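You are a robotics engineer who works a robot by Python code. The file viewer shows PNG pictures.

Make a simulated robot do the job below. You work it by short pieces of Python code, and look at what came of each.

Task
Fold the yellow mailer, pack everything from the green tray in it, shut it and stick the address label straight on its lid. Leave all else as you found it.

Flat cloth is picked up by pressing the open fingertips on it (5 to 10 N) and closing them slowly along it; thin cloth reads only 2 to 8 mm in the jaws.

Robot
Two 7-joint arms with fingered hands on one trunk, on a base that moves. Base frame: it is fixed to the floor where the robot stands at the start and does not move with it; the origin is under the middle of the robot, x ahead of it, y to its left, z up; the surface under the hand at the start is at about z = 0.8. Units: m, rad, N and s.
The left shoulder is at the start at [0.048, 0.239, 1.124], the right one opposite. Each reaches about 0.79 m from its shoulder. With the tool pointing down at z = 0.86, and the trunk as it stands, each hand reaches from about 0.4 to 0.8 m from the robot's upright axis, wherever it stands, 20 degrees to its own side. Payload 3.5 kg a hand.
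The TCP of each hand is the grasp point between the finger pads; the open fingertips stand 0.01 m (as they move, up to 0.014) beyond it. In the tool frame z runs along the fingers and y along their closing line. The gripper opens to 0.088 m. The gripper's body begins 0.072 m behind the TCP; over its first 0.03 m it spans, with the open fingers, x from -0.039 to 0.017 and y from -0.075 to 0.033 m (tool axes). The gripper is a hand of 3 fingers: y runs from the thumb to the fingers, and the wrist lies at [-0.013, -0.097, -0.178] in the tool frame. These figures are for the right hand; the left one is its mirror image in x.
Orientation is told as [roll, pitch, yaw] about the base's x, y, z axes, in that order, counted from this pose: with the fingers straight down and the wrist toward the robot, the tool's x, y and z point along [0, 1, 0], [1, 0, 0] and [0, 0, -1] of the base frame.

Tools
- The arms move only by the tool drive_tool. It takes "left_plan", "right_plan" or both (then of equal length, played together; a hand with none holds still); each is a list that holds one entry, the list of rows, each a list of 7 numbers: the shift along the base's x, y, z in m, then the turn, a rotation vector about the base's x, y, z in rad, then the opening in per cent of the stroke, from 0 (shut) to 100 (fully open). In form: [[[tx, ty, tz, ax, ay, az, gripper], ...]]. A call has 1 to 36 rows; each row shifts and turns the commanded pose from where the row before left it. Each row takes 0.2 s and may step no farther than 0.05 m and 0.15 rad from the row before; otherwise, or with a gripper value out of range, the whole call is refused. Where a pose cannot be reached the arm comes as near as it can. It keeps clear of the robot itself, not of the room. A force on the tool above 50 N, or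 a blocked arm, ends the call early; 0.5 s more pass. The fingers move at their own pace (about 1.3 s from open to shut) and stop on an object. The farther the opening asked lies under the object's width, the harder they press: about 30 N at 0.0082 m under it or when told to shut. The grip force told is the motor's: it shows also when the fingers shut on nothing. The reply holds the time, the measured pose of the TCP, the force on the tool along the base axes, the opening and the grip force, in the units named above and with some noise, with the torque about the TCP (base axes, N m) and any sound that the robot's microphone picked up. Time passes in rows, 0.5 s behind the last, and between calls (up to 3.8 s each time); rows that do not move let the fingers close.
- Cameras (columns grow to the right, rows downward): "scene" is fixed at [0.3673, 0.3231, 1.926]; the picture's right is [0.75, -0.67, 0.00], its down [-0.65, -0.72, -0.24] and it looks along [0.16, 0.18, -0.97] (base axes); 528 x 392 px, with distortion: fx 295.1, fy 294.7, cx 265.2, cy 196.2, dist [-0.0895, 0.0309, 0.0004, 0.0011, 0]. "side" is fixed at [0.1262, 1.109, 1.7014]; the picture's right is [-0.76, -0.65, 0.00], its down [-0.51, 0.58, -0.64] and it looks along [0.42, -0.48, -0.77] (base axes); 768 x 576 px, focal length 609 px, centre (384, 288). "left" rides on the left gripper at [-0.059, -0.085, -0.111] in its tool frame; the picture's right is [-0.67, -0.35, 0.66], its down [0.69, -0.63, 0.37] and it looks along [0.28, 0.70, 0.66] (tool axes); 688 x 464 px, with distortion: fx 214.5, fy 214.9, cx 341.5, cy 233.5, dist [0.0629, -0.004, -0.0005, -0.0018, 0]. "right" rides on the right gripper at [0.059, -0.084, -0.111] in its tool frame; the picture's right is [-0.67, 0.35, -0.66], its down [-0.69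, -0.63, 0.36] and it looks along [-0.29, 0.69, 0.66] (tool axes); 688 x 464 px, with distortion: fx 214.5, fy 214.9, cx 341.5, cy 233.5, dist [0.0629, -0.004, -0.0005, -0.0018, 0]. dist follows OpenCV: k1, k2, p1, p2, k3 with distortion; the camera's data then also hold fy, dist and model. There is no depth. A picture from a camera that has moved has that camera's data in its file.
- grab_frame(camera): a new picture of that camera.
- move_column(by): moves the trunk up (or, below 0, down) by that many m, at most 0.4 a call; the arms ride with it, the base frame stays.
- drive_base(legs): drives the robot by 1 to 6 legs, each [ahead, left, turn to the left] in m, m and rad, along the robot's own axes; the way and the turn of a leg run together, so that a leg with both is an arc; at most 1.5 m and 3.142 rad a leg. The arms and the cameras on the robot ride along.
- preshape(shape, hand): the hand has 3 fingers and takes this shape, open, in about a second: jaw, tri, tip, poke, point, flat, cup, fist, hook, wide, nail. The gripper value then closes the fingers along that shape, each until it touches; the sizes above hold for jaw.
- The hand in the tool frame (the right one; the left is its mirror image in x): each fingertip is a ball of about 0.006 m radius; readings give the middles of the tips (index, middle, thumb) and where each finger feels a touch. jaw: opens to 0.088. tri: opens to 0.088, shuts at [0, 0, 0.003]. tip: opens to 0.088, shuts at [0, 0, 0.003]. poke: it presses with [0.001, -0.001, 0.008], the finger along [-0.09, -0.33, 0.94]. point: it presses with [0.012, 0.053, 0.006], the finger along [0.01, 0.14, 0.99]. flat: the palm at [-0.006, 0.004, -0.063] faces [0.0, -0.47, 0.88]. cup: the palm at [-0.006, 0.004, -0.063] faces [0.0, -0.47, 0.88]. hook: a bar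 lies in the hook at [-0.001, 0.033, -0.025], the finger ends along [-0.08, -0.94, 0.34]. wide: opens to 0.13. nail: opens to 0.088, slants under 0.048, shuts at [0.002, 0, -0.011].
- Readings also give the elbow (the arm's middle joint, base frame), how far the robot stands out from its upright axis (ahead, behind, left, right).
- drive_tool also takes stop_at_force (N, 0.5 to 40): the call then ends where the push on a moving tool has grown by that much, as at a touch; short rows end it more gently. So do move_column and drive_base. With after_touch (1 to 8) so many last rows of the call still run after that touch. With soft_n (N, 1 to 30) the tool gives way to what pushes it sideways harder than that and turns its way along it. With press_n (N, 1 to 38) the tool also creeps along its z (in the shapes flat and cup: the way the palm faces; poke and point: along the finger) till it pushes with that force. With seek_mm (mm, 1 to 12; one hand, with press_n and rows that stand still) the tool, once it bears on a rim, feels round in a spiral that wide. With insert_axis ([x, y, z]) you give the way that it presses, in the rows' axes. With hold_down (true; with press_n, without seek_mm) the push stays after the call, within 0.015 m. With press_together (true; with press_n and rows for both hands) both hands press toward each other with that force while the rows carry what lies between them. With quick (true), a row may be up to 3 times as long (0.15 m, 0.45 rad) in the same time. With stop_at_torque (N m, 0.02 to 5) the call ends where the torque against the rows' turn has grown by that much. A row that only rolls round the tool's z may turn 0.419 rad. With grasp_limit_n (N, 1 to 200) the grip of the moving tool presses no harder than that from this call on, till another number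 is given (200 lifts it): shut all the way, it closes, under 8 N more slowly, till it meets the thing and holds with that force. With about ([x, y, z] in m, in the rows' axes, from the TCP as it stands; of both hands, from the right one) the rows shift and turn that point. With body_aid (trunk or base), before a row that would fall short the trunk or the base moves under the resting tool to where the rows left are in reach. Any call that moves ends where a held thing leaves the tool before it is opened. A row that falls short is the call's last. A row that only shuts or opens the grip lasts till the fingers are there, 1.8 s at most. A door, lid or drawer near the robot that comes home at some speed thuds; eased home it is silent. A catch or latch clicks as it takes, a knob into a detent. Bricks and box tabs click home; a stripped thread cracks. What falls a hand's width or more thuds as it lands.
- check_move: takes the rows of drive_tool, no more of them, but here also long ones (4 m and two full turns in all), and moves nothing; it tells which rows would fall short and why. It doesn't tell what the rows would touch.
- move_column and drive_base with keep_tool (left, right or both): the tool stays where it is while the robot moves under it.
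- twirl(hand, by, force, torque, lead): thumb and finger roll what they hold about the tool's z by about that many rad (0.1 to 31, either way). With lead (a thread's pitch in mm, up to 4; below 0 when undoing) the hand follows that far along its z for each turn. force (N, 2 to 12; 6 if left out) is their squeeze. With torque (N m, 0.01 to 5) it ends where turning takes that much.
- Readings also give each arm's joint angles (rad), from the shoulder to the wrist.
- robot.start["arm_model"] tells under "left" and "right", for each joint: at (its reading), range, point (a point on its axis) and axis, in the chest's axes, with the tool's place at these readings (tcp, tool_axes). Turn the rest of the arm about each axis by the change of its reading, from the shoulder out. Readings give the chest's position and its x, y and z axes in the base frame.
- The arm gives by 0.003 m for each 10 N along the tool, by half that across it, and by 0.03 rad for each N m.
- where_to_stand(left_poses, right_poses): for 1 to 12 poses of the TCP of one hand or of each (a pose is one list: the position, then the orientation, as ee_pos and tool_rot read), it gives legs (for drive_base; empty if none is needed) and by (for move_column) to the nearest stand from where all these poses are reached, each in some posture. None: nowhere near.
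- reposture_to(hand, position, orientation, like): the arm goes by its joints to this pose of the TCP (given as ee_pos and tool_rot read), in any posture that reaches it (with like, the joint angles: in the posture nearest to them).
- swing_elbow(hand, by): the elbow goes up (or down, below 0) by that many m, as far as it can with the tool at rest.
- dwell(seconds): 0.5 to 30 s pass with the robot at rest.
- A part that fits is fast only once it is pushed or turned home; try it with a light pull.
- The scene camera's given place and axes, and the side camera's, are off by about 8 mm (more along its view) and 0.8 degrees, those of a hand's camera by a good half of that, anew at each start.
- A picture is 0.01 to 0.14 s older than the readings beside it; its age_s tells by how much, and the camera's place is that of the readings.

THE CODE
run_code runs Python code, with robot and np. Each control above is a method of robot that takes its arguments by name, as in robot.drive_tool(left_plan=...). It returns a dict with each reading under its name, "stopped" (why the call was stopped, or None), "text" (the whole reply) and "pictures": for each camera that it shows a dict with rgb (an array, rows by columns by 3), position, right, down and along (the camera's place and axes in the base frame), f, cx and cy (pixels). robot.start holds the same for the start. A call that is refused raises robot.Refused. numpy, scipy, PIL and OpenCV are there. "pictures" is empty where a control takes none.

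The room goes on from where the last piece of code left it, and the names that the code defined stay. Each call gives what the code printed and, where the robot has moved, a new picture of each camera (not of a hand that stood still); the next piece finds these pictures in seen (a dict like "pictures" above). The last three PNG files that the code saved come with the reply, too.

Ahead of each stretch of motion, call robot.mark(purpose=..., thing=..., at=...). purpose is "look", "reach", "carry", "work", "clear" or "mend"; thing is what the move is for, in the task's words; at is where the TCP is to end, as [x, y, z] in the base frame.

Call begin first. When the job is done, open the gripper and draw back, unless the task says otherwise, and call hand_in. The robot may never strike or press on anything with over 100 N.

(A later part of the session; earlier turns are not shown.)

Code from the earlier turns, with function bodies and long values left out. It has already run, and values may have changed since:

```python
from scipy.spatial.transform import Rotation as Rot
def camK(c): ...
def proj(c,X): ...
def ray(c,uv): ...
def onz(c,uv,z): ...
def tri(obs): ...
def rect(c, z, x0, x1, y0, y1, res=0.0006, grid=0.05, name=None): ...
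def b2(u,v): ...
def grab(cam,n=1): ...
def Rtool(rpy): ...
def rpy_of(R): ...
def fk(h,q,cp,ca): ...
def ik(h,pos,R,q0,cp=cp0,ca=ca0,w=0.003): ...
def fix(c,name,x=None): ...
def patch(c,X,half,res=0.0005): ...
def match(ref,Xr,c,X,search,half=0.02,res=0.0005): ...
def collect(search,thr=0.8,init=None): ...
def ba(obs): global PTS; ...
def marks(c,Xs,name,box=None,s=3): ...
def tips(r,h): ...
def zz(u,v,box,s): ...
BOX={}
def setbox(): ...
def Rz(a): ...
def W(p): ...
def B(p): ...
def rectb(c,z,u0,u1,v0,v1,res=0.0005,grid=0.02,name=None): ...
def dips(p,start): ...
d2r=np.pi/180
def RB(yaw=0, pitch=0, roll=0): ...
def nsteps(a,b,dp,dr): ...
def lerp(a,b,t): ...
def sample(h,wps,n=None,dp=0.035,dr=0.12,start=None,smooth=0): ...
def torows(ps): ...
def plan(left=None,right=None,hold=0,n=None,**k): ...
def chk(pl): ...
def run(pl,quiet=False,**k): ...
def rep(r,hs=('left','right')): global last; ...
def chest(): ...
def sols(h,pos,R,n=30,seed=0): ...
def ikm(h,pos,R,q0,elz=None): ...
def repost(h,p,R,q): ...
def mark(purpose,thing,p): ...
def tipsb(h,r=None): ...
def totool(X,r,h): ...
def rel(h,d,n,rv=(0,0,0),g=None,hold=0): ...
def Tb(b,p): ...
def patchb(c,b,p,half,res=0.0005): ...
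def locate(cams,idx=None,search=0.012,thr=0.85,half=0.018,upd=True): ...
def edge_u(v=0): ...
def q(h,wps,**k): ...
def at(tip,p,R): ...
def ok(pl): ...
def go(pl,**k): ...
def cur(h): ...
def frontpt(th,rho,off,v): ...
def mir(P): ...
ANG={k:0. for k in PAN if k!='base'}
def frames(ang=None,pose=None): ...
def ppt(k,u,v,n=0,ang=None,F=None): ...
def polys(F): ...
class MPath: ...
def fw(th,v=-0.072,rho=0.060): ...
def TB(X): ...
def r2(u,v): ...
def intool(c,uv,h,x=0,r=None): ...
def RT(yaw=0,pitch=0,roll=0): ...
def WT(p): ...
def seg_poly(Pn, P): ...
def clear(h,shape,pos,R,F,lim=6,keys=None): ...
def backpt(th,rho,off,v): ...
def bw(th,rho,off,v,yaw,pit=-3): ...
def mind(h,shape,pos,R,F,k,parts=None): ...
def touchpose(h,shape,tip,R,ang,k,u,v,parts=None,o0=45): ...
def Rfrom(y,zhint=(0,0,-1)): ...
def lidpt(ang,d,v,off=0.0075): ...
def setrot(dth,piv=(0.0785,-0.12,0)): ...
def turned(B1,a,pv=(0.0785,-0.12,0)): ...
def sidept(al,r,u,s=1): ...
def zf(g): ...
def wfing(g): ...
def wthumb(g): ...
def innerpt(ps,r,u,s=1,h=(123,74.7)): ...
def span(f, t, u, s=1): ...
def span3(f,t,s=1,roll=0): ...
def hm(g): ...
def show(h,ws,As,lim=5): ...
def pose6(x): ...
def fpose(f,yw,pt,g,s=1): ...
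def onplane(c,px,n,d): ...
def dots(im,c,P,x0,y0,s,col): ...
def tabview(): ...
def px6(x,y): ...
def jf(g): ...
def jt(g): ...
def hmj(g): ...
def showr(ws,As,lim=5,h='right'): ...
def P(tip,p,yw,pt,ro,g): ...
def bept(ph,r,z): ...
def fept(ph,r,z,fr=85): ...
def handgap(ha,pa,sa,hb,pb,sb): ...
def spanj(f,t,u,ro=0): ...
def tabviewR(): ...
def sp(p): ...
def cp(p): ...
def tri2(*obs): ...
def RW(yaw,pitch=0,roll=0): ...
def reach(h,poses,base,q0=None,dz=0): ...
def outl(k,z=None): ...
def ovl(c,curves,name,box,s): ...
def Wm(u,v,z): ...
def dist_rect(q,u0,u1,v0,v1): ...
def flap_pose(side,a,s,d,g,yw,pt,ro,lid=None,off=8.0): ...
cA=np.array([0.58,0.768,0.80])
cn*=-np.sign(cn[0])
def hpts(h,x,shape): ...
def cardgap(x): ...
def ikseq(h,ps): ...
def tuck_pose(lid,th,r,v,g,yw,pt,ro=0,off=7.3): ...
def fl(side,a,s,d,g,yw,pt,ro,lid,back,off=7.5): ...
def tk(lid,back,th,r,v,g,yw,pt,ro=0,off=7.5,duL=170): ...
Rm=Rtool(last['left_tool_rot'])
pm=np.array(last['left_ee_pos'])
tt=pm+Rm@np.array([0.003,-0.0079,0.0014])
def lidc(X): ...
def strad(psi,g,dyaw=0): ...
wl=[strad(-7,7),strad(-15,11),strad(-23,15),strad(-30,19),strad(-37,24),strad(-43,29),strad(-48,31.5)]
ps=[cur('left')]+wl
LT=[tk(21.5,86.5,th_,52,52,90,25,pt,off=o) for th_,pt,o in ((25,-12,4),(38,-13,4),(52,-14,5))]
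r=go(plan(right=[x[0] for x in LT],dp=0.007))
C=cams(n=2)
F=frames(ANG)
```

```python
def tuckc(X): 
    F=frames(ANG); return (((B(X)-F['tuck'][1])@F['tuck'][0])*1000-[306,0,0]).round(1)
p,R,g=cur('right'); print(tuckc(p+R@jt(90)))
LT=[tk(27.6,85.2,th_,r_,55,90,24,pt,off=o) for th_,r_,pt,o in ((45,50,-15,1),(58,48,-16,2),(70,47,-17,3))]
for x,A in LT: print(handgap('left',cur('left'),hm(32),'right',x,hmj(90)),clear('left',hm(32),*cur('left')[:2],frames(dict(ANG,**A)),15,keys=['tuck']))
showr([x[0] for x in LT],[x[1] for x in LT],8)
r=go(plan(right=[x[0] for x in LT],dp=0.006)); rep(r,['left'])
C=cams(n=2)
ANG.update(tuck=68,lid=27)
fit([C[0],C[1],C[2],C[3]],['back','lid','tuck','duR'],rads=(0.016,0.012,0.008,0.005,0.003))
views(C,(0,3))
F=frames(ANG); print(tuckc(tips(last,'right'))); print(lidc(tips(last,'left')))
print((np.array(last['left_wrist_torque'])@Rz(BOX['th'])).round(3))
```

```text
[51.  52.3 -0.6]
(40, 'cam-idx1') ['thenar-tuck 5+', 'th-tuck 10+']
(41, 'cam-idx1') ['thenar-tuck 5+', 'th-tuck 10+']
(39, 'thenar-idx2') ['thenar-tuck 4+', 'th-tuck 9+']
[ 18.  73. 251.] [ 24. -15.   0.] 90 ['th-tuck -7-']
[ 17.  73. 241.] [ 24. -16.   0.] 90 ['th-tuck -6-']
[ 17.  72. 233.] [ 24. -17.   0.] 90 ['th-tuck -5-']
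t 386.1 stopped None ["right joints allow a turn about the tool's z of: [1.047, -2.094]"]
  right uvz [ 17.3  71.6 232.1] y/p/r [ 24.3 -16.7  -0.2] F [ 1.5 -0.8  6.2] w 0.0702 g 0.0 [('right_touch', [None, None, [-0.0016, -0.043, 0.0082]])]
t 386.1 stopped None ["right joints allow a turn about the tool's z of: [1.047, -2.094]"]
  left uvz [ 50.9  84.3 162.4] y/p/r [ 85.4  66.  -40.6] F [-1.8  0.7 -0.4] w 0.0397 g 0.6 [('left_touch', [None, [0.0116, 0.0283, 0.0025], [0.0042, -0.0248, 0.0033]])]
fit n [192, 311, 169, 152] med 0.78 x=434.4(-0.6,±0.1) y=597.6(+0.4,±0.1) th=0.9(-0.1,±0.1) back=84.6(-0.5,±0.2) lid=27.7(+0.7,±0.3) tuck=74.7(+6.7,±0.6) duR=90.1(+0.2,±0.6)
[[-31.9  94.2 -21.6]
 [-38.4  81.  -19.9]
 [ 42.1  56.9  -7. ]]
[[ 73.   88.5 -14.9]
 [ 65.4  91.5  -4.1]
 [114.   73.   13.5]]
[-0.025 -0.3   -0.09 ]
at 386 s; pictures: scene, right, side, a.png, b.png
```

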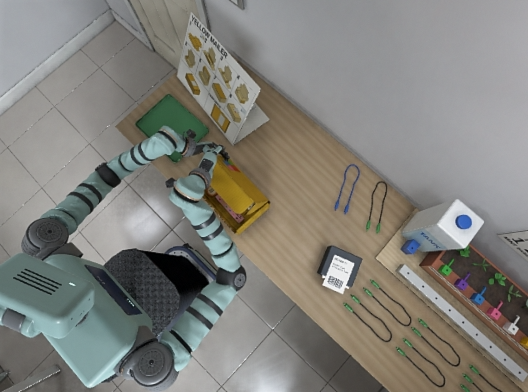

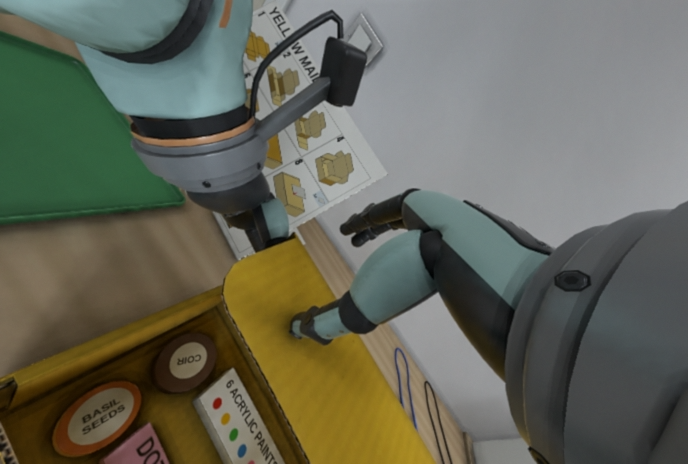

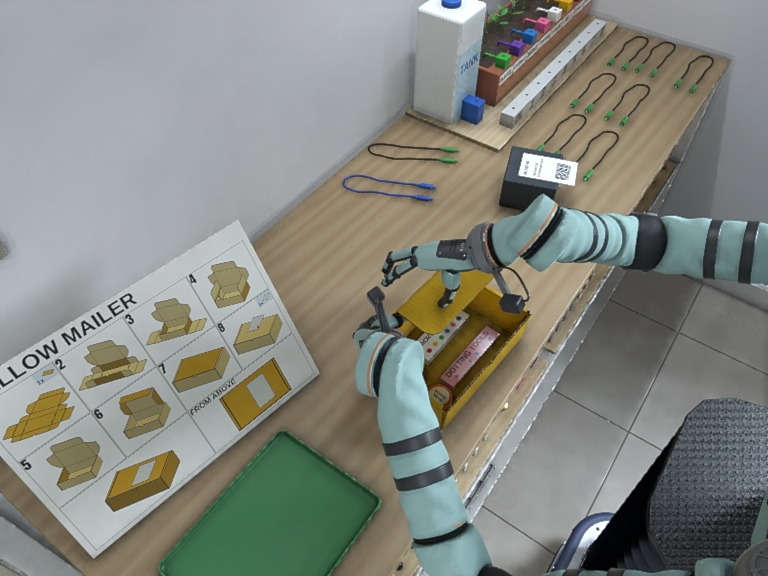

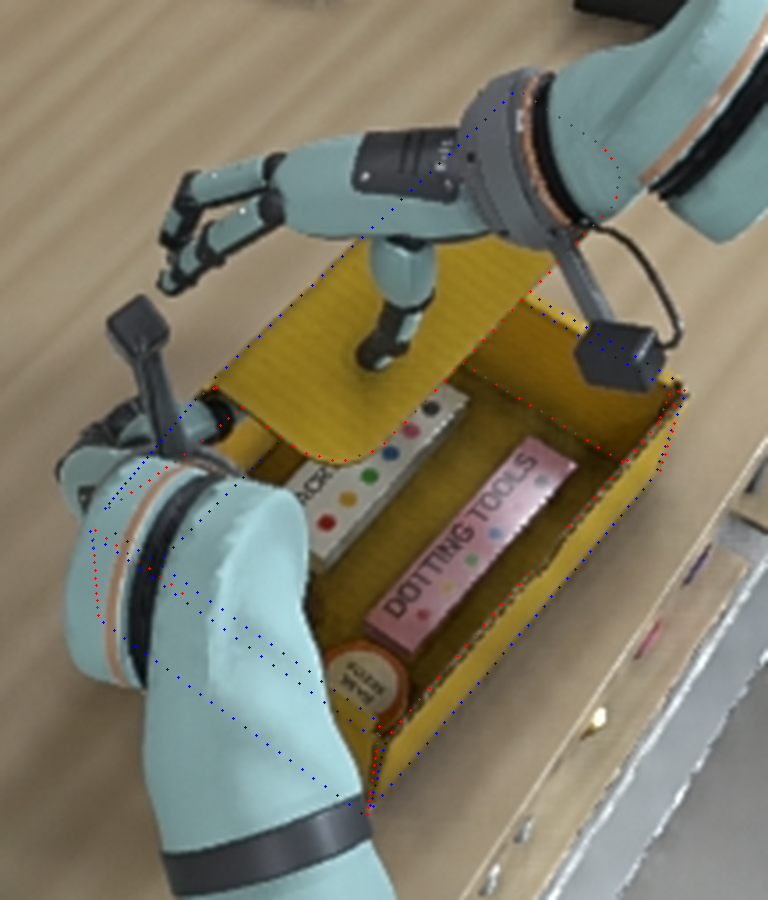

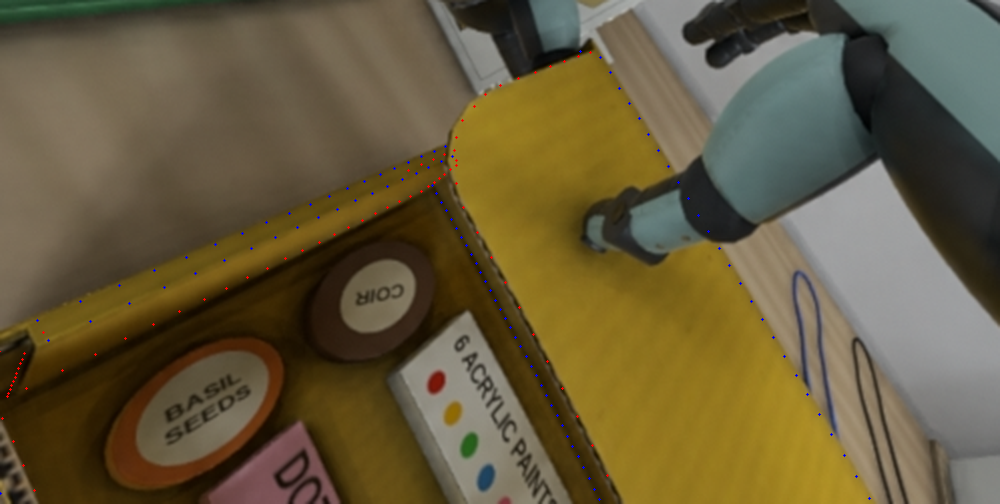

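```python
F=frames(dict(ANG,duL=172))
pL,RL,_=cur('left'); Rm=Rtool(last['left_tool_rot'])
print(lidc(pL+RL@wthumb(31.5)))
def lidp(s,v,n,A=None): return W(ppt('lid',151+s,v,n,ang=dict(ANG,**(A or {}))))
def Lth(X,R,g): return (X-R@wthumb(g),R,g)
rel_=[((113,74,14),38,168),((111,78,22),52,160),((108,88,31),62,142),((106,104,38),62,112),((106,126,38),58,95),((104,150,28),45,95)]
wl=[Lth(lidp(*x),RL,g_) for x,g_,a in rel_]
show('left',wl,[{'duL':a,'lid':28.5} for x,g_,a in rel_],7); print([cardgap(x) for x in wl])
Rs=Rz(-20*d2r)@RL@Rot.from_euler('z',-22*d2r).as_matrix()
print((Rz(-BOX['th'])@Rs).round(2))
def Lmid(X,R,g): return (X-R@np.array([0.009,0.006+0.00065*g,0.003]),R,g)
bw=ppt('back',78.5+42,60,-7.5-3); print(bw*1000)
stop=Lmid(W(bw),Rs,8)
w2=[Lth(Wm(70,160,140),Rz(-6*d2r)@RL@Rot.from_euler('z',-6*d2r).as_matrix(),30),Lmid(Wm(104,135,62),Rz(-16*d2r)@RL@Rot.from_euler('z',-17*d2r).as_matrix(),14),Lmid(Wm(101,90,44),Rs,8),stop]
show('left',w2,[{'duL':95,'lid':30}]*4,12); print([cardgap(x) for x in w2])
b=cur('right'); print([handgap('left',x,hm(x[2]),'right',b,hmj(90)) for x in wl+w2]); print(ikseq('left',wl+w2))
```

```text
[117.2  72.1   5.9]
[ 48.  87. 153.] [ 85.  66. -41.] 38 ['idx2-lid 3-', 'idx2-duL 4+', 'mid2-lid -5+', 'mid2-duL -7+', 'thenar-lid 4+', 'thenar-duL 4-', 'th-lid 4+', 'th-duL -4-']
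[ 47.  95. 141.] [ 85.  66. -41.] 52 ['idx2-lid 0-', 'idx2-duL 1+', 'mid2-lid -3+', 'mid2-duL -5-', 'th-duL -1-']
[ 44. 107. 131.] [ 85.  66. -41.] 62 ['idx2-lid 2-', 'idx2-duL 2-', 'mid2-lid 6+', 'mid2-duL 6-', 'th-duL 0-']
[ 38. 123. 126.] [ 85.  66. -41.] 62 ['th-duL -2-']
[ 37. 144. 128.] [ 85.  66. -41.] 58 []
[ 41. 165. 136.] [ 85.  66. -41.] 45 []
[121, 109, 102, 106, 111, 119]
[[-0.91  0.4  -0.14]
 [ 0.25  0.23 -0.94]
 [-0.34 -0.89 -0.31]]
[92.8972 60.     42.5286]
[ 84. 170. 121.] [ 82.  68. -35.] 30 []
[105. 132.  80.] [ 77.  70. -25.] 14 []
[105.  88.  58.] [ 75.  71. -20.] 8 ['mid2-back 11-', 'thenar-lid 11-', 'thenar-duL 11-', 'th-back 6-', 'th-lid 6-', 'th-duL 10+']
[97. 58. 56.] [ 75.  71. -20.] 8 ['mid2-back 3-', 'thenar-back 10-', 'thenar-lid -0-', 'thenar-duL 5+', 'th-back -2-', 'th-lid -2-']
[83, 43, 30, 35]
[(48, 'cam-idx1'), (54, 'th-th'), (58, 'th-th'), (68, 'th-th'), (83, 'th-th'), (91, 'th-idx2'), (107, 'th-idx2'), (112, 'cam-idx2'), (94, 'cam-idx2'), (71, 'flange-idx2')]
('0/0.7 0/0.8 0/0.8 0/0.8 0/0.9 0/0.9 0/1.1 0/0.6 2/0.2 0/0.4', array([ 1.3 ,  0.27, -0.15,  0.47,  1.57, -1.66,  1.71]))
at 386 s; pictures: none, as the robot has not moved
```

```python
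res=[]
qL=np.array(last['left_joint angles'])
for x in wl: qL,e,m,el=ikm('left',x[0],x[1],qL)
FA=frames(dict(ANG,lid=29,duL=95)); Fb=FA['back']
for dy in (0,-10,-20,-30):
  for dpsi in (48,30,15,0,-12,-25):
    for tilt in (0,12,24):
      for g_ in (8,30):
        Rk=Rz(dy*d2r)@Rot.from_rotvec(-tilt*d2r*Rz(BOX['th'])[:,0]*-1).as_matrix()@RL@Rot.from_euler('z',dpsi*d2r).as_matrix()
        hg=6+0.65*g_; T=np.array([(-5,hg,3),(9,hg,3),(0,-hg,3)])/1000
        ub=(T@Rk.T@Rz(BOX['th']))[:,0]; j=ub.argmin()
        pos=W(ppt('back',78.5+40,62,-9))-Rk@T[j]
        cl=clear('left',hm(g_),pos,Rk,FA,4,keys=['back','lid','oL','sL'])
        bad=[c for c in cl if not c.startswith(('th-back','mid2-back','idx2-back'))]
        cg=cardgap((pos,Rk,g_))
        if bad or cg<28: continue
        q_=qL
        for k in (0.33,0.66,1):
            xx=lerp(wl[-1],(pos,Rk,g_),k); q_,e,m,el=ikm('left',xx[0],xx[1],q_)
        res.append((round(np.degrees(Rot.from_matrix(Rk@RL.T).magnitude())),dy,dpsi,tilt,g_,int(j),cg,round(e*1000),round(m,2),round(q_[3],2),(B(pos)*1000).round().tolist(),cl))
for r_ in sorted(res)[:16]: print(r_)
```

```text
at 386 s; pictures: none, as the robot has not moved
```

```python
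res=[]
for dy in (0,-10,-20,-30):
  for dpsi in (48,24,0,-22,-42):
    for tilt in (-12,0,15):
      for g_ in (8,35):
        Rk=Rz(dy*d2r)@Rot.from_rotvec(tilt*d2r*Rz(BOX['th'])[:,0]).as_matrix()@RL@Rot.from_euler('z',dpsi*d2r).as_matrix()
        hg=6+0.65*g_; T=np.array([(-5,hg,3),(9,hg,3),(0,-hg,3)])/1000
        ub=(T@Rk.T@Rz(BOX['th']))[:,0]; j=ub.argmin()
        pos=W(ppt('back',78.5+36,70,-9))-Rk@T[j]
        cl=clear('left',hm(g_),pos,Rk,FA,1,keys=['back','lid','oL','sL'])
        bad=[c for c in cl if not c.startswith(('th-back','mid2-back','idx2-back'))]
        cg=cardgap((pos,Rk,g_))
        if len(bad)>0: continue
        q_=qL
        for k in (0.33,0.66,1):
            xx=lerp(wl[-1],(pos,Rk,g_),k); q_,e,m,el=ikm('left',xx[0],xx[1],q_)
        res.append((round(np.degrees(Rot.from_matrix(Rk@RL.T).magnitude())),dy,dpsi,tilt,g_,int(j),cg,round(e*1000),round(m,2),round(q_[3],2),(B(pos)*1000).round().tolist(),(Rz(-BOX['th'])@Rk[:,2]).round(2).tolist(),cl))
for r_ in sorted(res)[:30]: print(r_)
print(cn, cA, (B(cA)*1000).round())
```

```text
(37, -30, -22, -12, 8, 1, 18, 29, np.float64(0.16), np.float64(0.19), [96.0, 70.0, 50.0], [-0.32, -0.94, -0.11], ['th-back -1-'])
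(37, -20, -42, 15, 8, 1, 41, 4, np.float64(0.16), np.float64(0.2), [98.0, 65.0, 48.0], [-0.1, -0.84, -0.54], [])
(37, -20, -42, 15, 35, 1, 44, 1, np.float64(0.16), np.float64(0.2), [96.0, 56.0, 63.0], [-0.1, -0.84, -0.54], [])
(39, -30, -42, 15, 8, 1, 35, 15, np.float64(0.16), np.float64(0.2), [97.0, 64.0, 48.0], [-0.24, -0.81, -0.54], [])
(40, -20, -42, 0, 8, 1, 36, 19, np.float64(0.16), np.float64(0.19), [99.0, 68.0, 48.0], [-0.14, -0.94, -0.31], [])
(40, -20, -42, 0, 35, 1, 41, 15, np.float64(0.16), np.float64(0.2), [98.0, 63.0, 65.0], [-0.14, -0.94, -0.31], [])
(43, -30, -42, 0, 8, 1, 25, 35, np.float64(0.16), np.float64(0.19), [99.0, 67.0, 48.0], [-0.3, -0.9, -0.31], [])
(43, -30, -42, 0, 35, 1, 35, 31, np.float64(0.16), np.float64(0.19), [97.0, 62.0, 65.0], [-0.3, -0.9, -0.31], [])
(44, -30, 24, 0, 35, 2, -15, 22, np.float64(0.16), np.float64(0.19), [118.0, 68.0, 27.0], [-0.3, -0.9, -0.31], ['th-back 1-'])
(46, -20, -42, -12, 8, 1, 26, 32, np.float64(0.16), np.float64(0.19), [100.0, 70.0, 48.0], [-0.15, -0.98, -0.11], [])
(46, -20, -42, -12, 35, 1, 34, 29, np.float64(0.16), np.float64(0.19), [100.0, 68.0, 65.0], [-0.15, -0.98, -0.11], [])
(49, -30, -42, -12, 8, 1, 9, 51, np.float64(0.16), np.float64(0.19), [100.0, 69.0, 48.0], [-0.32, -0.94, -0.11], [])
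(49, -30, -42, -12, 35, 1, 18, 48, np.float64(0.16), np.float64(0.19), [100.0, 67.0, 65.0], [-0.32, -0.94, -0.11], [])
(64, -30, 48, 0, 35, 2, -8, 31, np.float64(0.16), np.float64(0.19), [119.0, 63.0, 38.0], [-0.3, -0.9, -0.31], ['th-back 1-'])
[-0.8757  0.042   0.4811] [0.58  0.768 0.8  ] [148. 168.   0.]
at 386 s; pictures: none, as the robot has not moved
```

```python
res=[]; bR=cur('right')
for yw in (-105,-90,-70,-50,-25,0):
  for pt in (-45,-30,-15,0,15):
    for ro in (-60,-40,-20,0,15):
      for g_ in (8,50):
        Rk=RB(yw,pt,ro)
        hg=6+0.65*g_; T=np.array([(-5,hg,3),(9,hg,3),(0,-hg,3)])/1000
        ub=(T@Rk.T@Rz(BOX['th']))[:,0]; j=ub.argmin()
        pos=W(ppt('back',78.5+42,68,-9))-Rk@T[j]
        wrist=pos+Rk@np.array([0.013,-0.097,-0.178])
        if cardgap((pos,Rk,g_))<28: continue
        cl=clear('left',hm(g_),pos,Rk,FA,2,keys=['back','lid','oL','sL'])
        bad=[c for c in cl if not c.startswith(('th-back','mid2-back','idx2-back'))]
        if bad: continue
        q_=qL
        for k in (0.25,0.5,0.75,1):
            xx=lerp(wl[-1],(pos,Rk,g_),k); q_,e,m,el=ikm('left',xx[0],xx[1],q_)
        if e>0.001: continue
        res.append((round(np.degrees(Rot.from_matrix(Rk@RL.T).magnitude())),yw,pt,ro,g_,int(j),cardgap((pos,Rk,g_)),round(float(m),2),round(float(q_[3]),2),(B(pos)*1000).round().tolist(),handgap('left',(pos,Rk),hm(g_),'right',bR,hmj(90)),cl))
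for r_ in sorted(res)[:30]: print(r_)
```

```text
at 386 s; pictures: none, as the robot has not moved
```

```python
print(qL.round(2))
am=robot.start['arm_model']['left']; 
ch=np.array(last['chest position']); ax=np.array(last['chest axes']); 
sh=ch+np.array(am['point'][1])@ax; print('shoulder',(B(sh)*1000).round())
for nm,(yw,pt,ro) in dict(a=(-90,0,0),b=(-90,-30,15),c=(0,0,-40),d=(-50,0,0),e=(-25,0,-20)).items():
    Rk=RB(yw,pt,ro); g_=8; hg=6+0.65*g_; T=np.array([(-5,hg,3),(9,hg,3),(0,-hg,3)])/1000
    ub=(T@Rk.T@Rz(BOX['th']))[:,0]; j=ub.argmin()
    pos=W(ppt('back',78.5+42,68,-9))-Rk@T[j]; wrist=pos+Rk@np.array([0.013,-0.097,-0.178])
    q_=qL
    for k in (0.25,0.5,0.75,1):
        xx=lerp(wl[-1],(pos,Rk,g_),k); q_,e,m,el=ikm('left',xx[0],xx[1],q_)
    print(nm,(B(wrist)*1000).round(),round(np.linalg.norm(wrist-sh),3),round(e*1000),round(m,2),q_.round(2),cardgap((pos,Rk,g_)),clear('left',hm(g_),pos,Rk,FA,3,keys=['back','lid','oL','sL']))
wrist=pL+RL@np.array([0.013,-0.097,-0.178]); print((B(wrist)*1000).round(),np.linalg.norm(wrist-sh),last['left_joint angles'])
```

```text
[ 0.87  0.9  -0.48  1.57  1.69 -1.18  2.05]
shoulder [-532.  191.  325.]
a [109. 176. 224.] 0.649 17 0.16 [ 1.51  0.24 -0.42  0.19  1.83 -1.65 -1.08] 46 ['idx1-back -3-', 'idx1-lid -3-', 'idx2-back -3-', 'idx2-lid -3-']
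b [ 82. 252. 146.] 0.642 14 0.16 [ 1.35  0.25  0.36  0.19  1.67 -1.74 -1.52] 48 ['idx1-back -1+', 'idx1-lid -7+', 'idx2-back -7+', 'idx2-lid -5+', 'thenar-back -3-', 'thenar-oL -1-', 'thenar-sL 3+', 'th-back 1-', 'palm-lid -13-']
c [  6. 194. 173.] 0.558 0 0.88 [ 1.01  0.48 -0.52  1.12  1.36 -0.96  0.8 ] 32 ['thenar-back 0+', 'thenar-lid -10+', 'thenar-sL 1-', 'th-back -9-', 'th-lid 1+']
d [ 46. 142. 224.] 0.589 0 0.78 [ 1.25  0.38 -0.6   0.88  1.5  -1.3  -0.13] 39 ['thenar-lid -13-', 'th-back -9-', 'th-lid -8-', 'flange-lid -15-']
e [ 45. 171. 208.] 0.589 0 0.79 [ 1.19  0.39 -0.5   0.88  1.49 -1.25  0.3 ] 31 ['thenar-back 0+', 'thenar-lid -13-', 'th-back -9-', 'th-lid -8-', 'flange-lid -6-', 'cam-lid -0+']
[-53. 216. 276.] 0.4815892251343438 [0.92, 0.569, -0.298, 1.602, 1.466, -1.51, 2.29]
at 386 s; pictures: none, as the robot has not moved
```

```python
e1=np.array([0.60,1.185,0.80])-cA; e1/=np.linalg.norm(e1)
def cardgap(x):
    best=9e9
    for k,X,r in hpts('left',x,hm(x[2])):
        dn=np.maximum((X-cA)@cn,0); de=np.maximum(-(X-cA)@e1,0); best=min(best,np.hypot(dn,de).min()*1000-r)
    return round(best)
res=[]
for vs in (85,102):
 for yw in (-40,-20,0,15):
  for pt in (-15,0,12):
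    for ro in (-70,-55,-40,-25):
      for g_ in (20,40,58):
        Rk=RB(yw,pt,ro)
        hg=6+0.65*g_; T=np.array([(-5,hg,3),(9,hg,3),(0,-hg,3)])/1000
        pos=W(ppt('back',78.5+40,vs,-9))-Rk@T[2]
        wrist=pos+Rk@np.array([0.013,-0.097,-0.178]); dw=np.linalg.norm(wrist-sh)
        if dw>0.615 or cardgap((pos,Rk,g_))<22: continue
        cl=clear('left',hm(g_),pos,Rk,FA,1,keys=['back','lid','oL','sL'])
        bad=[c for c in cl if not c.startswith(('th-back',))]
        if bad: continue
        res.append((vs,round(np.degrees(Rot.from_matrix(Rk@RL.T).magnitude())),yw,pt,ro,g_,cardgap((pos,Rk,g_)),round(dw,3),(B(pos)*1000).round().tolist(),cl))
for r_ in sorted(res)[:40]: print(r_)
```

```text
(85, 61, 15, 12, -25, 58, 28, np.float64(0.598), [134.0, 94.0, 35.0], ['th-back 0-'])
(85, 71, 0, 12, -25, 40, 42, np.float64(0.608), [123.0, 83.0, 37.0], ['th-back 0-'])
(102, 66, -20, -15, -55, 40, 25, np.float64(0.607), [123.0, 100.0, 47.0], ['th-back -1-'])
(102, 71, 0, 12, -25, 40, 30, np.float64(0.608), [123.0, 100.0, 37.0], ['th-back 0-'])
(102, 75, -20, -15, -40, 58, 33, np.float64(0.596), [133.0, 96.0, 52.0], ['th-back 0-'])
(102, 76, -20, 0, -40, 20, 35, np.float64(0.615), [110.0, 97.0, 43.0], ['th-back -2-'])
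at 386 s; pictures: none, as the robot has not moved
```

```python
psl=sample('left',wl,dp=0.009,dr=0.1); n=len(psl)-1
p,R,g=cur('right')
psr=sample('right',[(p+Rz(BOX['th'])@np.array([0.002,0,-0.009]),R,g)],n=n)
print(n,[round(x[2]) for x in psl])
mark('clear','left side flap of the mailer lid',wl[-1][0])
r=go({'left':torows(psl),'right':torows(psr)})
C=cams(n=2)
ANG.update(tuck=82,lid=30,duL=95)
fit([C[0],C[1],C[2],C[3]],['back','lid','tuck','duL','duR'],rads=(0.014,0.01,0.006,0.004,0.003))
views(C,(0,3))
F=frames(ANG); print(tuckc(tips(last,'right')))
```

```text
12 [32, 37, 44, 53, 58, 62, 62, 62, 60, 59, 55, 50, 45]
t 389.3 stopped None ["left joints allow a turn about the tool's z of: [2.269, -1.222]", "right joints allow a turn about the tool's z of: [1.047, -2.094]"]
  left uvz [ 41.5 164.3 137.8] y/p/r [ 85.5  66.  -40.1] F [-0.3  0.5  0.2] w 0.0548 g 0.0 
  right uvz [ 19.   71.9 223.7] y/p/r [ 24.2 -16.5  -0.3] F [-2.   0.3  4.6] w 0.0726 g 0.0 [('right_touch', [None, None, [-0.0032, -0.0467, 0.0079]])]
fit n [291, 323, 259, 106] med 0.62 x=449.2(+14.8,±0.1) y=600.9(+3.3,±0.1) th=9.8(+8.9,±0.0) back=87.4(+2.8,±0.1) lid=32.1(+2.1,±0.2) tuck=74.9(-7.1,±0.9) duL=101.1(+6.1,±0.3) duR=88.1(-2.0,±0.6)
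[[-54.7  84.3 -11.7]
 [-58.9  70.1  -9.8]
 [ 29.1  57.8  -7.8]]
at 390 s; pictures: scene, right, left, side, a.png, b.png
```

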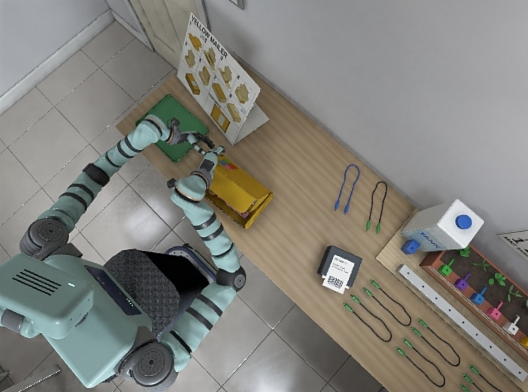

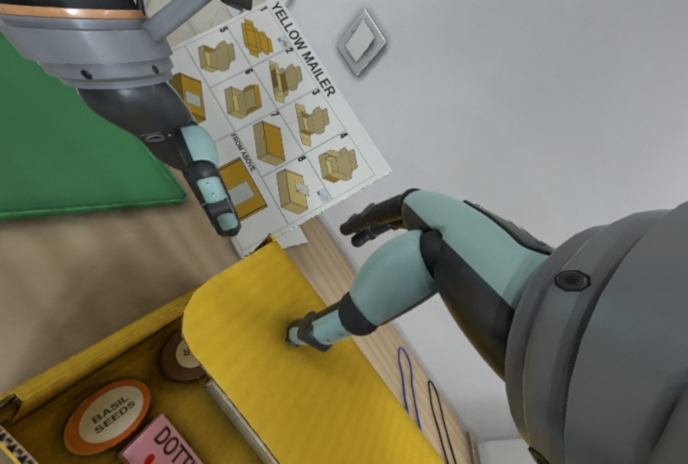

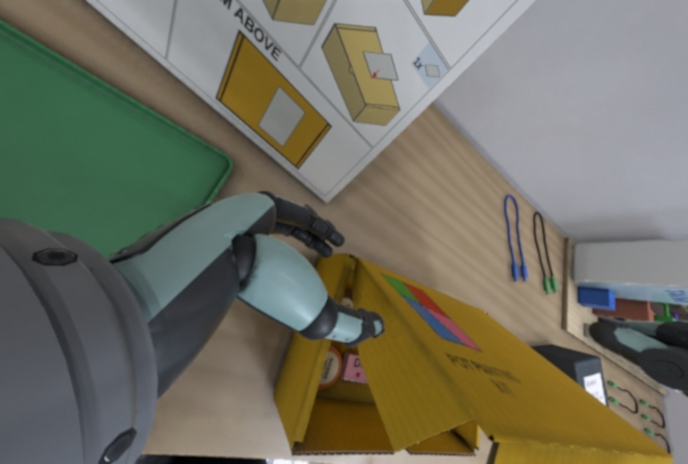

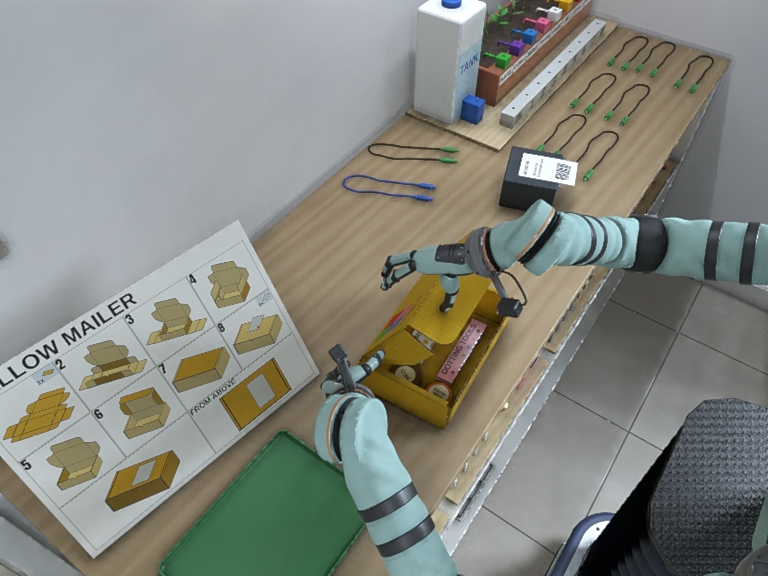

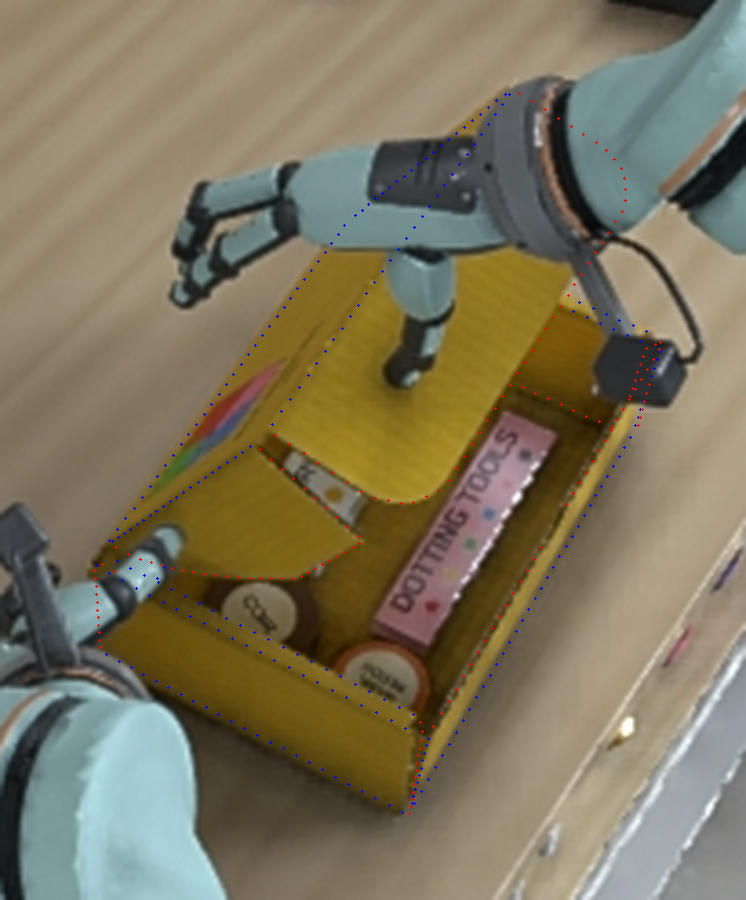

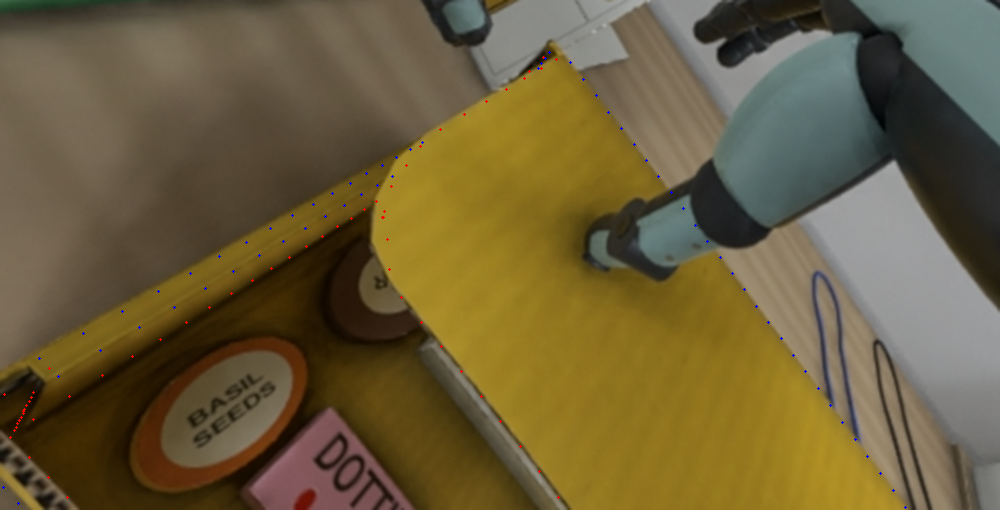

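```python
C=cams(n=4)
fit([C[0],C[1],C[2],C[3]],['back','lid','tuck','duL','duR'],rads=(0.005,0.003,0.002))
rectb(C[3],0.013,-0.1,0.07,0.03,0.14,res=0.00015,grid=0.01,name='a.png')
rectb(C[0],0.016,-0.1,0.07,0.0,0.14,res=0.0002,grid=0.01,name='b.png')
for a in (95,98,101):
    F_=frames(dict(ANG,lid=180-ANG['back'],duL=a)); print(a,[(ppt('duL',151+s,112+d,1.25,F=F_)*1000).round(1).tolist() for s,d in ((49,54),(70,64),(127,64))])
rep(last)
```

```text
fit n [291, 325, 255, 108] med 0.65 x=449.8(+0.5,±0.1) y=601.3(+0.4,±0.1) th=10.1(+0.2,±0.0) back=87.7(+0.3,±0.1) lid=31.9(-0.2,±0.2) tuck=73.5(-1.3,±0.9) duL=101.5(+0.4,±0.3) duR=87.9(-0.2,±0.8)
95 [[32.4, 106.0, 20.5], [11.4, 105.2, 10.5], [-45.6, 105.2, 10.5]]
98 [[32.4, 103.2, 20.8], [11.4, 101.9, 10.9], [-45.6, 101.9, 10.9]]
101 [[32.4, 100.5, 21.4], [11.4, 98.6, 11.6], [-45.6, 98.6, 11.6]]
t 389.3 stopped None ["left joints allow a turn about the tool's z of: [2.269, -1.222]", "right joints allow a turn about the tool's z of: [1.047, -2.094]"]
  left uvz [ 51.4 154.6 137.8] y/p/r [ 76.3  66.  -40.1] F [-0.2  0.5  0.2] w 0.0548 g 0.0 
  right uvz [ 14.5  67.  223.7] y/p/r [ 15.  -16.5  -0.3] F [-1.9  0.6  4.6] w 0.0726 g 0.0 [('right_touch', [None, None, [-0.0032, -0.0467, 0.0079]])]
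at 392 s; pictures: a.png, b.png
```

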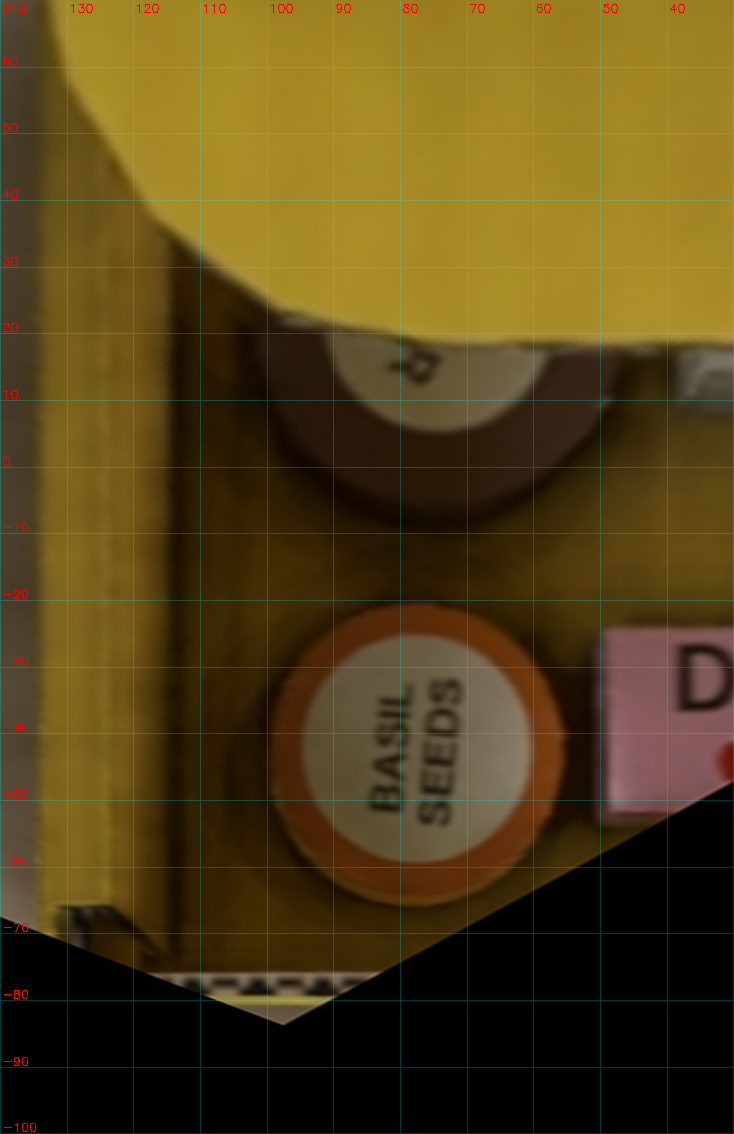

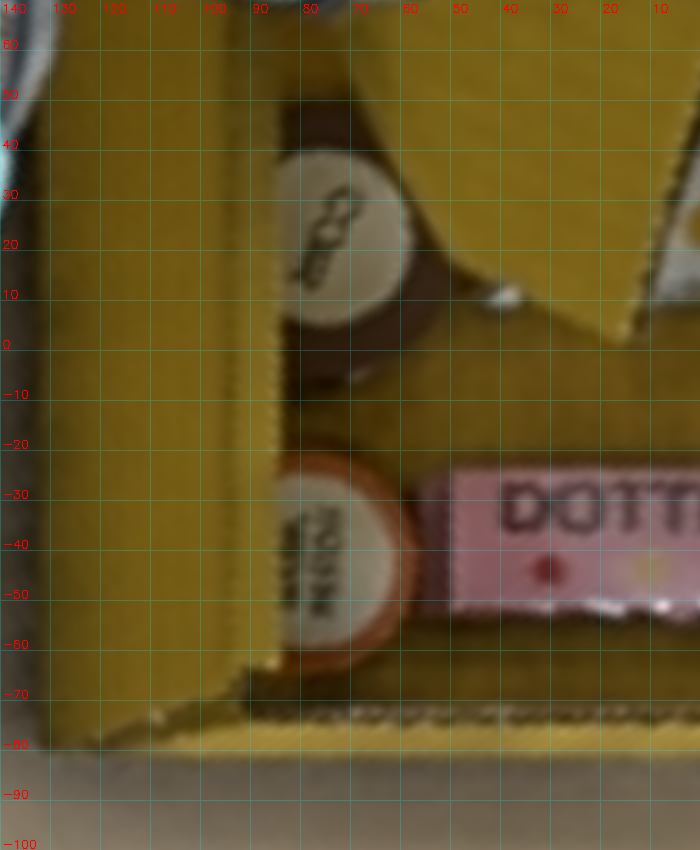

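```python
def tk(lid,back,th,r,v,g,yw,pt,ro=0,off=7.5):
    A=dict(lid=lid,back=back,tuck=th)
    return P(jt,ppt('tuck',306+r,v,-off,ang=dict(ANG,**A))*1000,yw,pt,ro,g),A
LT=[tk(28,87,64,33,58,90,15,-16,off=8),tk(22,86,52,40,58,90,15,-15,off=9),tk(16,85.5,40,48,58,90,15,-14,off=14),tk(15,85.5,38,50,58,90,15,-14,off=22)]
showr([x[0] for x in LT],[x[1] for x in LT],10)
Rn=RB(-10,-20,12); gN=33
def Ln(u,v,z,R=None,g=gN): 
    R=Rn if R is None else R; return (Wm(u,v,z)-R@wthumb(g),R,g)
pL,RL,_=cur('left')
wl=[Ln(-10,175,150,lerp((pL,RL,0),(pL,Rn,0),0.35)[1],40),Ln(-62,165,125,lerp((pL,RL,0),(pL,Rn,0),0.8)[1],35),Ln(-78,135,112)]
w2=[Ln(-74,98,105),Ln(-42,98,62),Ln(-20,100,32),Ln(-19,101,10.5),Ln(-28,94,10.5),Ln(-10,92,10.5),Ln(10,89,10.5)]
Ar=dict(lid=17,back=85.5,tuck=42)
psl=sample('left',wl,dp=0.03,dr=0.13,smooth=1)
for x in psl: print((B(x[0])*1000).round(),clear('left',hm(x[2]),x[0],x[1],frames(ANG),12),clear('left',hm(x[2]),x[0],x[1],frames(dict(ANG,**Ar)),12),handgap('left',x,hm(x[2]),'right',cur('right'),hmj(90)),handgap('left',x,hm(x[2]),'right',LT[-1][0],hmj(90)))
show('left',w2,[Ar]*7,12); print([handgap('left',x,hm(x[2]),'right',LT[-1][0],hmj(90)) for x in w2])
print(ikseq('left',psl+w2))
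```

```text
[ 26.  69. 238.] [ 15. -16.   0.] 90 ['th-tuck -0-']
[ 43.  69. 258.] [ 15. -15.   0.] 90 ['th-tuck 1-']
[ 67.  69. 280.] [ 15. -14.   0.] 90 ['th-tuck 6-']
[ 75.  69. 289.] [ 15. -14.   0.] 90 []
[ 51. 155. 138.] [] [] (83, 'th-idx2') (128, 'th-th')
[ 45. 161. 139.] [] [] (91, 'th-idx2') (134, 'th-th')
[ 39. 167. 140.] [] [] (98, 'th-idx2') (128, 'cam-cam')
[ 33. 173. 140.] [] [] (106, 'th-th') (116, 'cam-cam')
[ 27. 179. 141.] [] [] (101, 'cam-palm') (106, 'cam-cam')
[ 20. 183. 142.] [] [] (96, 'cam-cam') (96, 'cam-cam')
[ 13. 183. 141.] [] [] (79, 'cam-cam') (86, 'cam-cam')
[  5. 181. 140.] [] [] (59, 'cam-cam') (80, 'cam-cam')
[ -3. 178. 139.] [] [] (40, 'cam-cam') (79, 'cam-cam')
[-11. 175. 137.] [] [] (25, 'cam-cam') (86, 'cam-cam')
[-19. 171. 136.] [] [] (18, 'cam-cam') (97, 'cam-cam')
[-26. 168. 135.] [] [] (23, 'cam-cam') (112, 'flange-cam')
[-34. 163. 133.] [] [] (37, 'cam-cam') (114, 'flange-cam')
[-41. 153. 130.] [] [] (41, 'flange-cam') (113, 'palm-th')
[-47. 141. 127.] ['idx1-tuck 8+', 'palm-tuck 8-'] [] (37, 'flange-cam') (111, 'palm-th')
[-54. 128. 123.] ['idx1-tuck -2+', 'idx1-duL 2-', 'idx2-duL 3-', 'mid1-tuck 7+', 'palm-tuck -1-', 'palm2-tuck 8-'] [] (39, 'flange-cam') (111, 'palm2-th')
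[-50.  91. 116.] [-10. -20.  12.] 33 []
[-18.  91.  73.] [-10. -20.  12.] 33 ['mid1-duL 6+', 'mid2-duL 8+', 'th-sL 11+', 'th-iL 10-']
[ 4. 93. 43.] [-10. -20.  12.] 33 ['mid1-duL 7+', 'mid2-duL 11+', 'thenar-feL 10+', 'thenar-sL 6+', 'thenar-iL 6-', 'th-feL 11+', 'th-sL 12+', 'th-iL 8-', 'palm2-duL 2+']
[ 5. 94. 22.] [-10. -20.  12.] 33 ['mid2-iL 12-', 'thenar-feL 9+', 'thenar-sL 9+', 'thenar-iL 5-', 'th-base 1+', 'th-feL 10+', 'th-iL 6-', 'th-table 4', 'palm2-duL 11+', 'flange-front 9-', 'flange-sL 11-', 'flange-iL 11-']
[-4. 87. 22.] [-10. -20.  12.] 33 ['thenar-front 9+', 'th-base 1+', 'th-table 4', 'flange-front 11-']
[14. 85. 22.] [-10. -20.  12.] 33 ['th-base 1+', 'th-table 4', 'flange-front 7+', 'flange-sL 12-', 'flange-iL 12-']
[34. 82. 22.] [-10. -20.  12.] 33 ['mid2-back 11+', 'th-base 1+', 'th-table 4', 'palm2-duL 10+', 'flange-front 11+', 'cam-front -1-']
[(99, 'palm2-th'), (115, 'palm2-th'), (137, 'palm2-th'), (153, 'flange-th'), (158, 'flange-th'), (146, 'flange-th'), (134, 'flange-th')]
('0/0.9 0/0.9 0/0.9 0/0.8 0/0.8 0/0.7 0/0.7 0/0.6 0/0.6 0/0.5 0/0.4 0/0.4 0/0.4 0/0.3 0/0.3 0/0.3 0/0.4 0/0.5 0/0.7 0/0.7 0/0.7 0/0.8 0/0.8', array([ 0.83,  0.44, -0.75,  1.66,  0.35, -1.49,  1.25]))
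at 392 s; pictures: none, as the robot has not moved
```

```python
Rn=RB(-10,-18,12)
wl=[Ln(-10,175,150,lerp((pL,RL,0),(pL,Rn,0),0.35)[1],40),Ln(-62,165,125,lerp((pL,RL,0),(pL,Rn,0),0.8)[1],35),Ln(-78,135,112)]
psl=sample('left',wl,dp=0.03,dr=0.135,smooth=1); n=len(psl)-1
psr=sample('right',[x[0] for x in LT],n=7); psr+=[psr[-1]]*(n-7)
print(n,min(handgap('left',a,hm(a[2]),'right',b,hmj(90)) for a,b in zip(psl,psr)))
mark('mend','round things in the mailer, make room beside them for the left flap',Ln(-19,101,10.5)[0])
r=go({'left':torows(psl),'right':torows(psr)})
C=cams(n=3)
ANG.update(Ar)
fit([C[0],C[1],C[2],C[3]],['back','lid','tuck','duL','duR'],rads=(0.016,0.012,0.008,0.005,0.003))
views(C,(0,2))
rectb(C[2],0.014,-0.1,0.08,0.0,0.14,res=0.0002,grid=0.01,name='c.png')
print(tuckc(tips(last,'right')))
```

```text
14 (76, 'cam-cam')
t 396.3 stopped None ["left joints allow a turn about the tool's z of: [2.793, -1.396]", "right joints allow a turn about the tool's z of: [1.047, -1.222]"]
  left uvz [-53.3 130.1 121.8] y/p/r [-10.  -17.9  11.9] F [0.3 0.5 0.7] w 0.0435 g 0.0 
  right uvz [ 75.7  69.3 289.9] y/p/r [ 14.7 -14.3   0.2] F [-0.  -0.1 -0.8] w 0.0787 g 0.0 
fit n [371, 294, 277, 106] med 0.76 x=449.7(-0.1,±0.1) y=602.2(+0.9,±0.1) th=10.3(+0.2,±0.0) back=86.8(+1.3,±0.2) lid=17.7(+0.7,±0.3) tuck=41.5(-0.5,±0.4) duL=100.5(-1.0,±0.2) duR=90.8(+2.9,±0.6)
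[[ -19.5   84.5 -102.8]
 [ -23.6   70.3 -104.4]
 [  37.2   57.4  -36.9]]
at 396 s; pictures: scene, right, left, side, a.png, b.png, c.png
```

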